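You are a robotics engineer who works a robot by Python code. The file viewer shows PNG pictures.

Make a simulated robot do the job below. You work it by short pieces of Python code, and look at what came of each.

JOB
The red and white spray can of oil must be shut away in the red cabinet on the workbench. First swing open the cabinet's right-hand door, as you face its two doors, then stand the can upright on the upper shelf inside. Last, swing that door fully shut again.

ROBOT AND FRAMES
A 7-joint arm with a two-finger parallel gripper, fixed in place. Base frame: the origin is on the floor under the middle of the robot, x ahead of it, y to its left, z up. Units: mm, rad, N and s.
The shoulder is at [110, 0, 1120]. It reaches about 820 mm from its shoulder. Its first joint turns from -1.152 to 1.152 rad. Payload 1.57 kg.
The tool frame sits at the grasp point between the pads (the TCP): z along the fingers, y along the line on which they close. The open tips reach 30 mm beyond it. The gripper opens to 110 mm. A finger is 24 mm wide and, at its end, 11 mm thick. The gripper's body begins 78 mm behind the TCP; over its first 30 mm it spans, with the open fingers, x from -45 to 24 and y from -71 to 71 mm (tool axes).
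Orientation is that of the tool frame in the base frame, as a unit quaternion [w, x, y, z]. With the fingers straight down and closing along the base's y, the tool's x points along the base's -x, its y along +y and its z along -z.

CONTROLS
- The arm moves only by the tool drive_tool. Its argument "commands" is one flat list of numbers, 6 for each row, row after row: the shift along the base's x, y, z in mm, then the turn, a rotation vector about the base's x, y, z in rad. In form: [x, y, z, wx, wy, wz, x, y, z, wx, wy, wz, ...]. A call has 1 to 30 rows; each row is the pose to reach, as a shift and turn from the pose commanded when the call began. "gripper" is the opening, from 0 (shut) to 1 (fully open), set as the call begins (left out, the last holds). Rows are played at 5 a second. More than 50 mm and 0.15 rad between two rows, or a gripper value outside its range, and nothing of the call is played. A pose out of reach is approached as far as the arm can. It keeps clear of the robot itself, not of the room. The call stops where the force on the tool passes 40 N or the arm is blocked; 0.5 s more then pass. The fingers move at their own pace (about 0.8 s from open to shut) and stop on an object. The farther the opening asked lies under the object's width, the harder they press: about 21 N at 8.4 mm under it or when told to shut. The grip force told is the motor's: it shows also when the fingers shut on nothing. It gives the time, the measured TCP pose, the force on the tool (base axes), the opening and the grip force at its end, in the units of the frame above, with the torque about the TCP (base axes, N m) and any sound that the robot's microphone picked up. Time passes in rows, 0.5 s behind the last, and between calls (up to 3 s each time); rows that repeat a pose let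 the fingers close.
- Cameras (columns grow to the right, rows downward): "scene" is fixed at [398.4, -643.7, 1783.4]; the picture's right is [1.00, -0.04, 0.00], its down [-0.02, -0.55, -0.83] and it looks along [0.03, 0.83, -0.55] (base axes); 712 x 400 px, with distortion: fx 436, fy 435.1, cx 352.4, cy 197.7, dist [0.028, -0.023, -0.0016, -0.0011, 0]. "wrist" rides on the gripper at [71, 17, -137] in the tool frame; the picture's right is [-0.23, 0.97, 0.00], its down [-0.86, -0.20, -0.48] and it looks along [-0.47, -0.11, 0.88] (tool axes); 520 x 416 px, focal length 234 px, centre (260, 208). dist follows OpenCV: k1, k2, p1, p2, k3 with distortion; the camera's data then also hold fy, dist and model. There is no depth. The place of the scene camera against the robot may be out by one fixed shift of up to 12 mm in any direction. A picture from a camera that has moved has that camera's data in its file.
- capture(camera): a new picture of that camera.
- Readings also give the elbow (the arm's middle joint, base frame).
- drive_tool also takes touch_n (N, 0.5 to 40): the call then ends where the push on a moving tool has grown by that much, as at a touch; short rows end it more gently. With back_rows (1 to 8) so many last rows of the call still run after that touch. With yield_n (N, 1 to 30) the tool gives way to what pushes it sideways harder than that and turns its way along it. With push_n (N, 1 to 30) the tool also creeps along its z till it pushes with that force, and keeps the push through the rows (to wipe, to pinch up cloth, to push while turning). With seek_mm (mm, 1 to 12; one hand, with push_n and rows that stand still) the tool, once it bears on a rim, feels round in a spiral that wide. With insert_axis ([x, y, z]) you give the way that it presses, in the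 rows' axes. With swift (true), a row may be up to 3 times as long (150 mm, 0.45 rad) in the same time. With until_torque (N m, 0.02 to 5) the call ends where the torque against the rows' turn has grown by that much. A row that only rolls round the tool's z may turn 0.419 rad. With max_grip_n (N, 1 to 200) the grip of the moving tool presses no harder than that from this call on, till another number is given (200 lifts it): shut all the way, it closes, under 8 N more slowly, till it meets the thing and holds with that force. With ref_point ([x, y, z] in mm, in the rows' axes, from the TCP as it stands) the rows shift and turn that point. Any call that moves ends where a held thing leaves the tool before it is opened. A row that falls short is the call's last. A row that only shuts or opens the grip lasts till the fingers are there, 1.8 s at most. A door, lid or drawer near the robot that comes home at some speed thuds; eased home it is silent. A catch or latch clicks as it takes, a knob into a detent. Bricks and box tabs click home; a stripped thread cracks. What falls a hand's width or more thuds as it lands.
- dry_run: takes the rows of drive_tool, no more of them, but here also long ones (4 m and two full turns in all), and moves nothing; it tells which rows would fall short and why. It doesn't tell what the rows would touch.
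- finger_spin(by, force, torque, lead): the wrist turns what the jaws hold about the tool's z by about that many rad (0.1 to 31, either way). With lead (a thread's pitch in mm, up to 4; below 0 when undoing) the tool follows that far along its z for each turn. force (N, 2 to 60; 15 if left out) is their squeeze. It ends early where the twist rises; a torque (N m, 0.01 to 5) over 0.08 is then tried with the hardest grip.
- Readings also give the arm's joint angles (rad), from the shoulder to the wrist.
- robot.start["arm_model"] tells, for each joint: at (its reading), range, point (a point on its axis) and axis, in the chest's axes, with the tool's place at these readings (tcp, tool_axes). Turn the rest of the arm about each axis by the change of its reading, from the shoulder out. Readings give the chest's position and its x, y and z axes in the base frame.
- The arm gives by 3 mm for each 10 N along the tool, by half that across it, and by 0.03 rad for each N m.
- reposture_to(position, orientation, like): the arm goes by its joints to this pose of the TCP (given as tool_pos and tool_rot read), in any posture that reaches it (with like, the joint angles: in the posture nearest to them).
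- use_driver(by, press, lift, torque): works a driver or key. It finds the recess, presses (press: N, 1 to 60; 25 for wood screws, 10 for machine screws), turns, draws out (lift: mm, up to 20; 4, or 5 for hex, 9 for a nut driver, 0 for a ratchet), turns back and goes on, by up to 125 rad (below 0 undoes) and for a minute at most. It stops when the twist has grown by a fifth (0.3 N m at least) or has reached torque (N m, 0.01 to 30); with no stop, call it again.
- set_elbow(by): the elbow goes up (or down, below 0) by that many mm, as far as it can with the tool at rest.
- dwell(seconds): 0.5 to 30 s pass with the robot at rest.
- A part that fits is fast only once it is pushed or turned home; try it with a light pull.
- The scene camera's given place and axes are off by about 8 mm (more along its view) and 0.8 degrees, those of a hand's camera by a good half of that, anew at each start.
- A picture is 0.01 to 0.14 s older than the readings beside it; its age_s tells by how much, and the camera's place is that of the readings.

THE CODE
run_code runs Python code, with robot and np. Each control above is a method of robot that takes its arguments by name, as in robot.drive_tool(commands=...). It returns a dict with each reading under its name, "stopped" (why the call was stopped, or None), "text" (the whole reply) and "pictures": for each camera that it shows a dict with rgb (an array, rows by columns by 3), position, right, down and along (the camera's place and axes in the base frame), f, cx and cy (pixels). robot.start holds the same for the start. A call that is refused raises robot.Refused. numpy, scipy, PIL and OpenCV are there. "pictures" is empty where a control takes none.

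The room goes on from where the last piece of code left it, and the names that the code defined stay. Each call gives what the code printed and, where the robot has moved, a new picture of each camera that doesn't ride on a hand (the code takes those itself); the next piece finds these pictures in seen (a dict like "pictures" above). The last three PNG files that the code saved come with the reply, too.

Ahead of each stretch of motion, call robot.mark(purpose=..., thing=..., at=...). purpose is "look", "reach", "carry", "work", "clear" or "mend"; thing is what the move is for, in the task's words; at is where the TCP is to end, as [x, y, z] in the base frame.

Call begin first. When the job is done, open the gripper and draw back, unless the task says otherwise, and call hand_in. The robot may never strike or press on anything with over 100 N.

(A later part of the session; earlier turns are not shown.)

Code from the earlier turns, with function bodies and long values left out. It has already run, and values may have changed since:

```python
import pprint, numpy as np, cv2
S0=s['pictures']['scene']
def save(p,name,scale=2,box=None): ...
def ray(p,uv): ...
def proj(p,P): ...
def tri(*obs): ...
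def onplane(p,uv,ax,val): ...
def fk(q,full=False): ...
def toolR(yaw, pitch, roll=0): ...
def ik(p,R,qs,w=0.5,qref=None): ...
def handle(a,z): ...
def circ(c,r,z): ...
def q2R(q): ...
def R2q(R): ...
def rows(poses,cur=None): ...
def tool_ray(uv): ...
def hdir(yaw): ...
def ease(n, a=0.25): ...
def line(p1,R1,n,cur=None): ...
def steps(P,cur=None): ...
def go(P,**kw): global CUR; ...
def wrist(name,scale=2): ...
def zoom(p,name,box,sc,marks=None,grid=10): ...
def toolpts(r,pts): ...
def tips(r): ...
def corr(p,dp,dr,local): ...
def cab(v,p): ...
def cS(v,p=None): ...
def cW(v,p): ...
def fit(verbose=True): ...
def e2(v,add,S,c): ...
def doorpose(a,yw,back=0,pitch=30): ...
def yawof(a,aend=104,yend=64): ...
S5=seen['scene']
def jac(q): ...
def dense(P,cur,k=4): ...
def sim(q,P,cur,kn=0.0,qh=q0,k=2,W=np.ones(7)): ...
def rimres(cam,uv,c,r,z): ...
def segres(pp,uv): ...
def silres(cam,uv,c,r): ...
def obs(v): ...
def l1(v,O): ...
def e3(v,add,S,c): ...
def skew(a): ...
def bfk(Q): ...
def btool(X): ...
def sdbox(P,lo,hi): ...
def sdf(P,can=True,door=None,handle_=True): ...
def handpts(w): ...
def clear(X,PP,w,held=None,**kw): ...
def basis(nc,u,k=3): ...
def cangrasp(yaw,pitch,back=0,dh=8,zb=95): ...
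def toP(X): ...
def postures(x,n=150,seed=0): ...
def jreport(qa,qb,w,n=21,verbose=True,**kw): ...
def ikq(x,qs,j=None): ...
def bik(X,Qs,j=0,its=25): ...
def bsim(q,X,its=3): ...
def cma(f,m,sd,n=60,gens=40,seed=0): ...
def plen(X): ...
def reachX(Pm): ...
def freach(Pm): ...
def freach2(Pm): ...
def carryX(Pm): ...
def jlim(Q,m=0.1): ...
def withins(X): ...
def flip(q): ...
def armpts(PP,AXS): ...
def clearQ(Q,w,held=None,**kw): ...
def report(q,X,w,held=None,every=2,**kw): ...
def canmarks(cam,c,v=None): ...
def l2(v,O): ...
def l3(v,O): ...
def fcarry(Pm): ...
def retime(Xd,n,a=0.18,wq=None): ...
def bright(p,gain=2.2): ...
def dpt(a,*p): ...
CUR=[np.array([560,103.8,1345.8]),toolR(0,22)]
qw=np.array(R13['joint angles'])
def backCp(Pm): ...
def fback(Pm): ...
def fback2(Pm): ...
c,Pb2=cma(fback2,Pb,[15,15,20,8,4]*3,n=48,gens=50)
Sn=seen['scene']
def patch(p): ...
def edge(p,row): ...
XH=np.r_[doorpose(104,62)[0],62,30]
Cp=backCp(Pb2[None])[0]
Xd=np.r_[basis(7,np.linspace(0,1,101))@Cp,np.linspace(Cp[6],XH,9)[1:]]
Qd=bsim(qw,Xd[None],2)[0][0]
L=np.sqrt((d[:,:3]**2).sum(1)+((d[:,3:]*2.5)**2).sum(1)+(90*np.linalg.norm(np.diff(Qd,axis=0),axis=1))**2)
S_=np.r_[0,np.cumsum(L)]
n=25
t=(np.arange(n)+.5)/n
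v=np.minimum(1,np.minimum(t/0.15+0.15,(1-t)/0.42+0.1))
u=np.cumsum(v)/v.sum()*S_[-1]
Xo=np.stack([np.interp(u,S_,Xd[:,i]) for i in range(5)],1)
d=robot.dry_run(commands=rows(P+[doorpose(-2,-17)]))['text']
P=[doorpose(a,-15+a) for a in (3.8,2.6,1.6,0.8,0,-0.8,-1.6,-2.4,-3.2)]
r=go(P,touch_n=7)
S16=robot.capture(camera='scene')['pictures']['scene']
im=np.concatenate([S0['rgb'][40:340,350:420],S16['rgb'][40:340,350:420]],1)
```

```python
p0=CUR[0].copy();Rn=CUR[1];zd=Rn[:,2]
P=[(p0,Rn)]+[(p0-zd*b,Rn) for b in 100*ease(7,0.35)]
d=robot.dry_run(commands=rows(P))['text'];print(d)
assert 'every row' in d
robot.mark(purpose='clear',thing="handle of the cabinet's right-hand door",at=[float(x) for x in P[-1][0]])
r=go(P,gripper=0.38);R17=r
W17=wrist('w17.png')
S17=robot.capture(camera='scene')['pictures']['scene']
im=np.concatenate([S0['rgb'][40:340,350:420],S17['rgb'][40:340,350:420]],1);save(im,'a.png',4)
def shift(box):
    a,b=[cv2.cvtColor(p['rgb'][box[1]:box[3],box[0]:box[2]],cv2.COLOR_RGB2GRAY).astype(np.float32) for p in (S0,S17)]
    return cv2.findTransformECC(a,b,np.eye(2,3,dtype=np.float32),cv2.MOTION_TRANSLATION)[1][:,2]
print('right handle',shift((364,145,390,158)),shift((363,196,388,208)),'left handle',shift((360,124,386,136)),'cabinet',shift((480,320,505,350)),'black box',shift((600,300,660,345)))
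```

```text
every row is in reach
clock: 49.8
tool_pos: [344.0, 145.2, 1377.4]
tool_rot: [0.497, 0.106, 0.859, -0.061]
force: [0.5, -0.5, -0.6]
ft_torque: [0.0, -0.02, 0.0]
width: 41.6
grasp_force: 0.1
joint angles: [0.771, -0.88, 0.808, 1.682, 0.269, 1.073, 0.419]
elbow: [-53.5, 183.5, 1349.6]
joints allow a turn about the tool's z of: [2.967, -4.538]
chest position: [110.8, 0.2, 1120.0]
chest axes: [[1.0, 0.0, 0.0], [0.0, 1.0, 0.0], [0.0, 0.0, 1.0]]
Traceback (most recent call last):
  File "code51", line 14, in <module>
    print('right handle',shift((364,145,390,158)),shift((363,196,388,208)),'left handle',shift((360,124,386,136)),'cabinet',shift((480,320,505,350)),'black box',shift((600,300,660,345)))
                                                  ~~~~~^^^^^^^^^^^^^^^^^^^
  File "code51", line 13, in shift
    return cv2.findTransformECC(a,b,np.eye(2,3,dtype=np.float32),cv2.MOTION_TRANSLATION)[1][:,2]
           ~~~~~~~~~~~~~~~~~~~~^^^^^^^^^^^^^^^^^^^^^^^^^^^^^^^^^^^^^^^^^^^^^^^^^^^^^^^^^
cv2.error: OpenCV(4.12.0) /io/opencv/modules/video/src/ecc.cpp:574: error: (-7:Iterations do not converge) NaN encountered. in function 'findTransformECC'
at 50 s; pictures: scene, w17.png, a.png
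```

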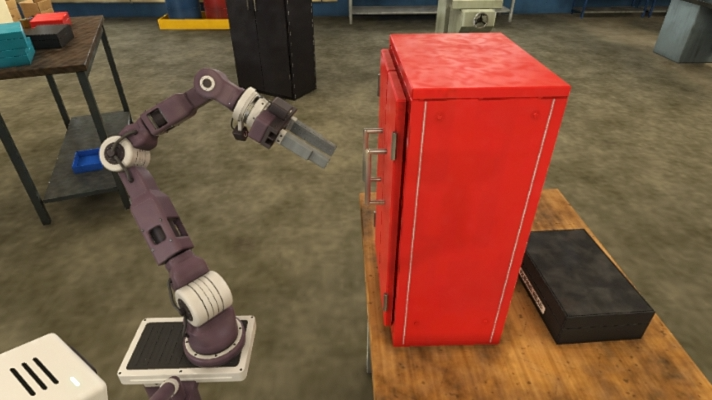

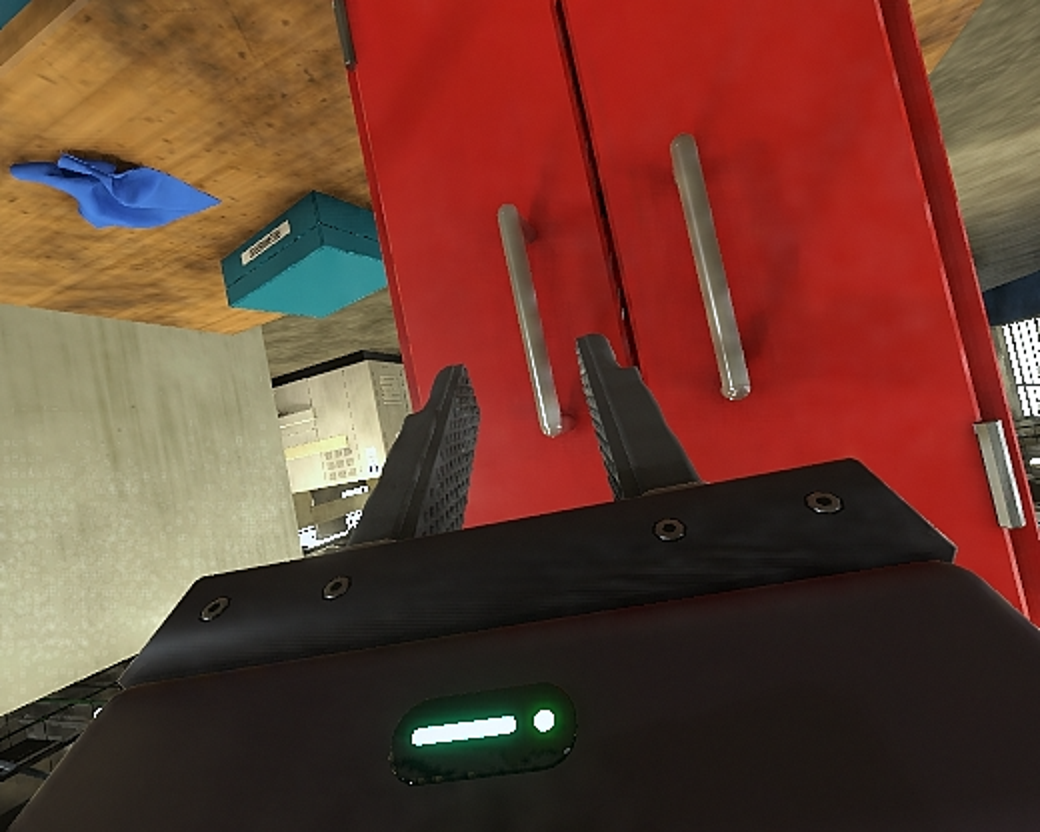

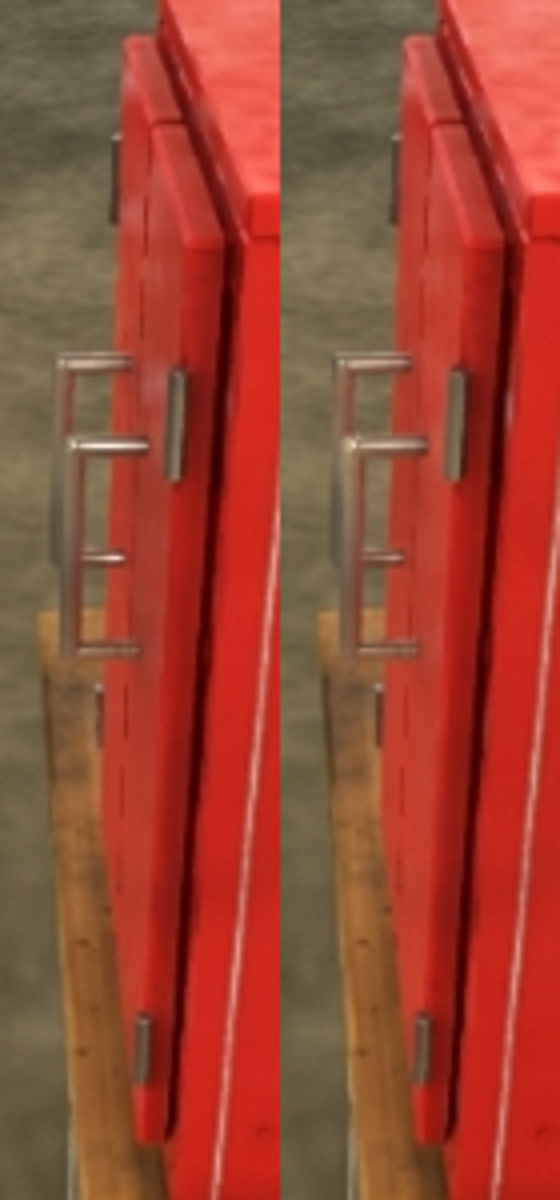

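```python
def shift(box):
    g=lambda p:cv2.resize(p['rgb'][...,1].astype(np.float32),None,fx=8,fy=8,interpolation=cv2.INTER_CUBIC)
    A,B=g(S0),g(S17);x0,y0,x1,y1=[8*b for b in box]
    m=cv2.matchTemplate(B[y0-24:y1+24,x0-24:x1+24],A[y0:y1,x0:x1],cv2.TM_CCOEFF_NORMED)
    iy,ix=np.unravel_index(m.argmax(),m.shape);return (ix-24)/8,(iy-24)/8,round(float(m.max()),3)
for n,b in dict(rtop=(364,145,390,158),rbot=(363,196,388,208),left=(360,124,386,136),cabinet=(400,78,430,110),box=(625,295,660,340)).items():print(n,shift(b))
```

```text
rtop (np.float64(-0.25), np.float64(-0.125), 0.933)
rbot (np.float64(0.0), np.float64(0.0), 0.984)
left (np.float64(0.125), np.float64(-0.125), 0.986)
cabinet (np.float64(0.0), np.float64(0.0), 0.991)
box (np.float64(0.0), np.float64(0.0), 0.998)
at 50 s; pictures: none, as the robot has not moved
```

Request:
hand_in()

```text
Handed in.
```

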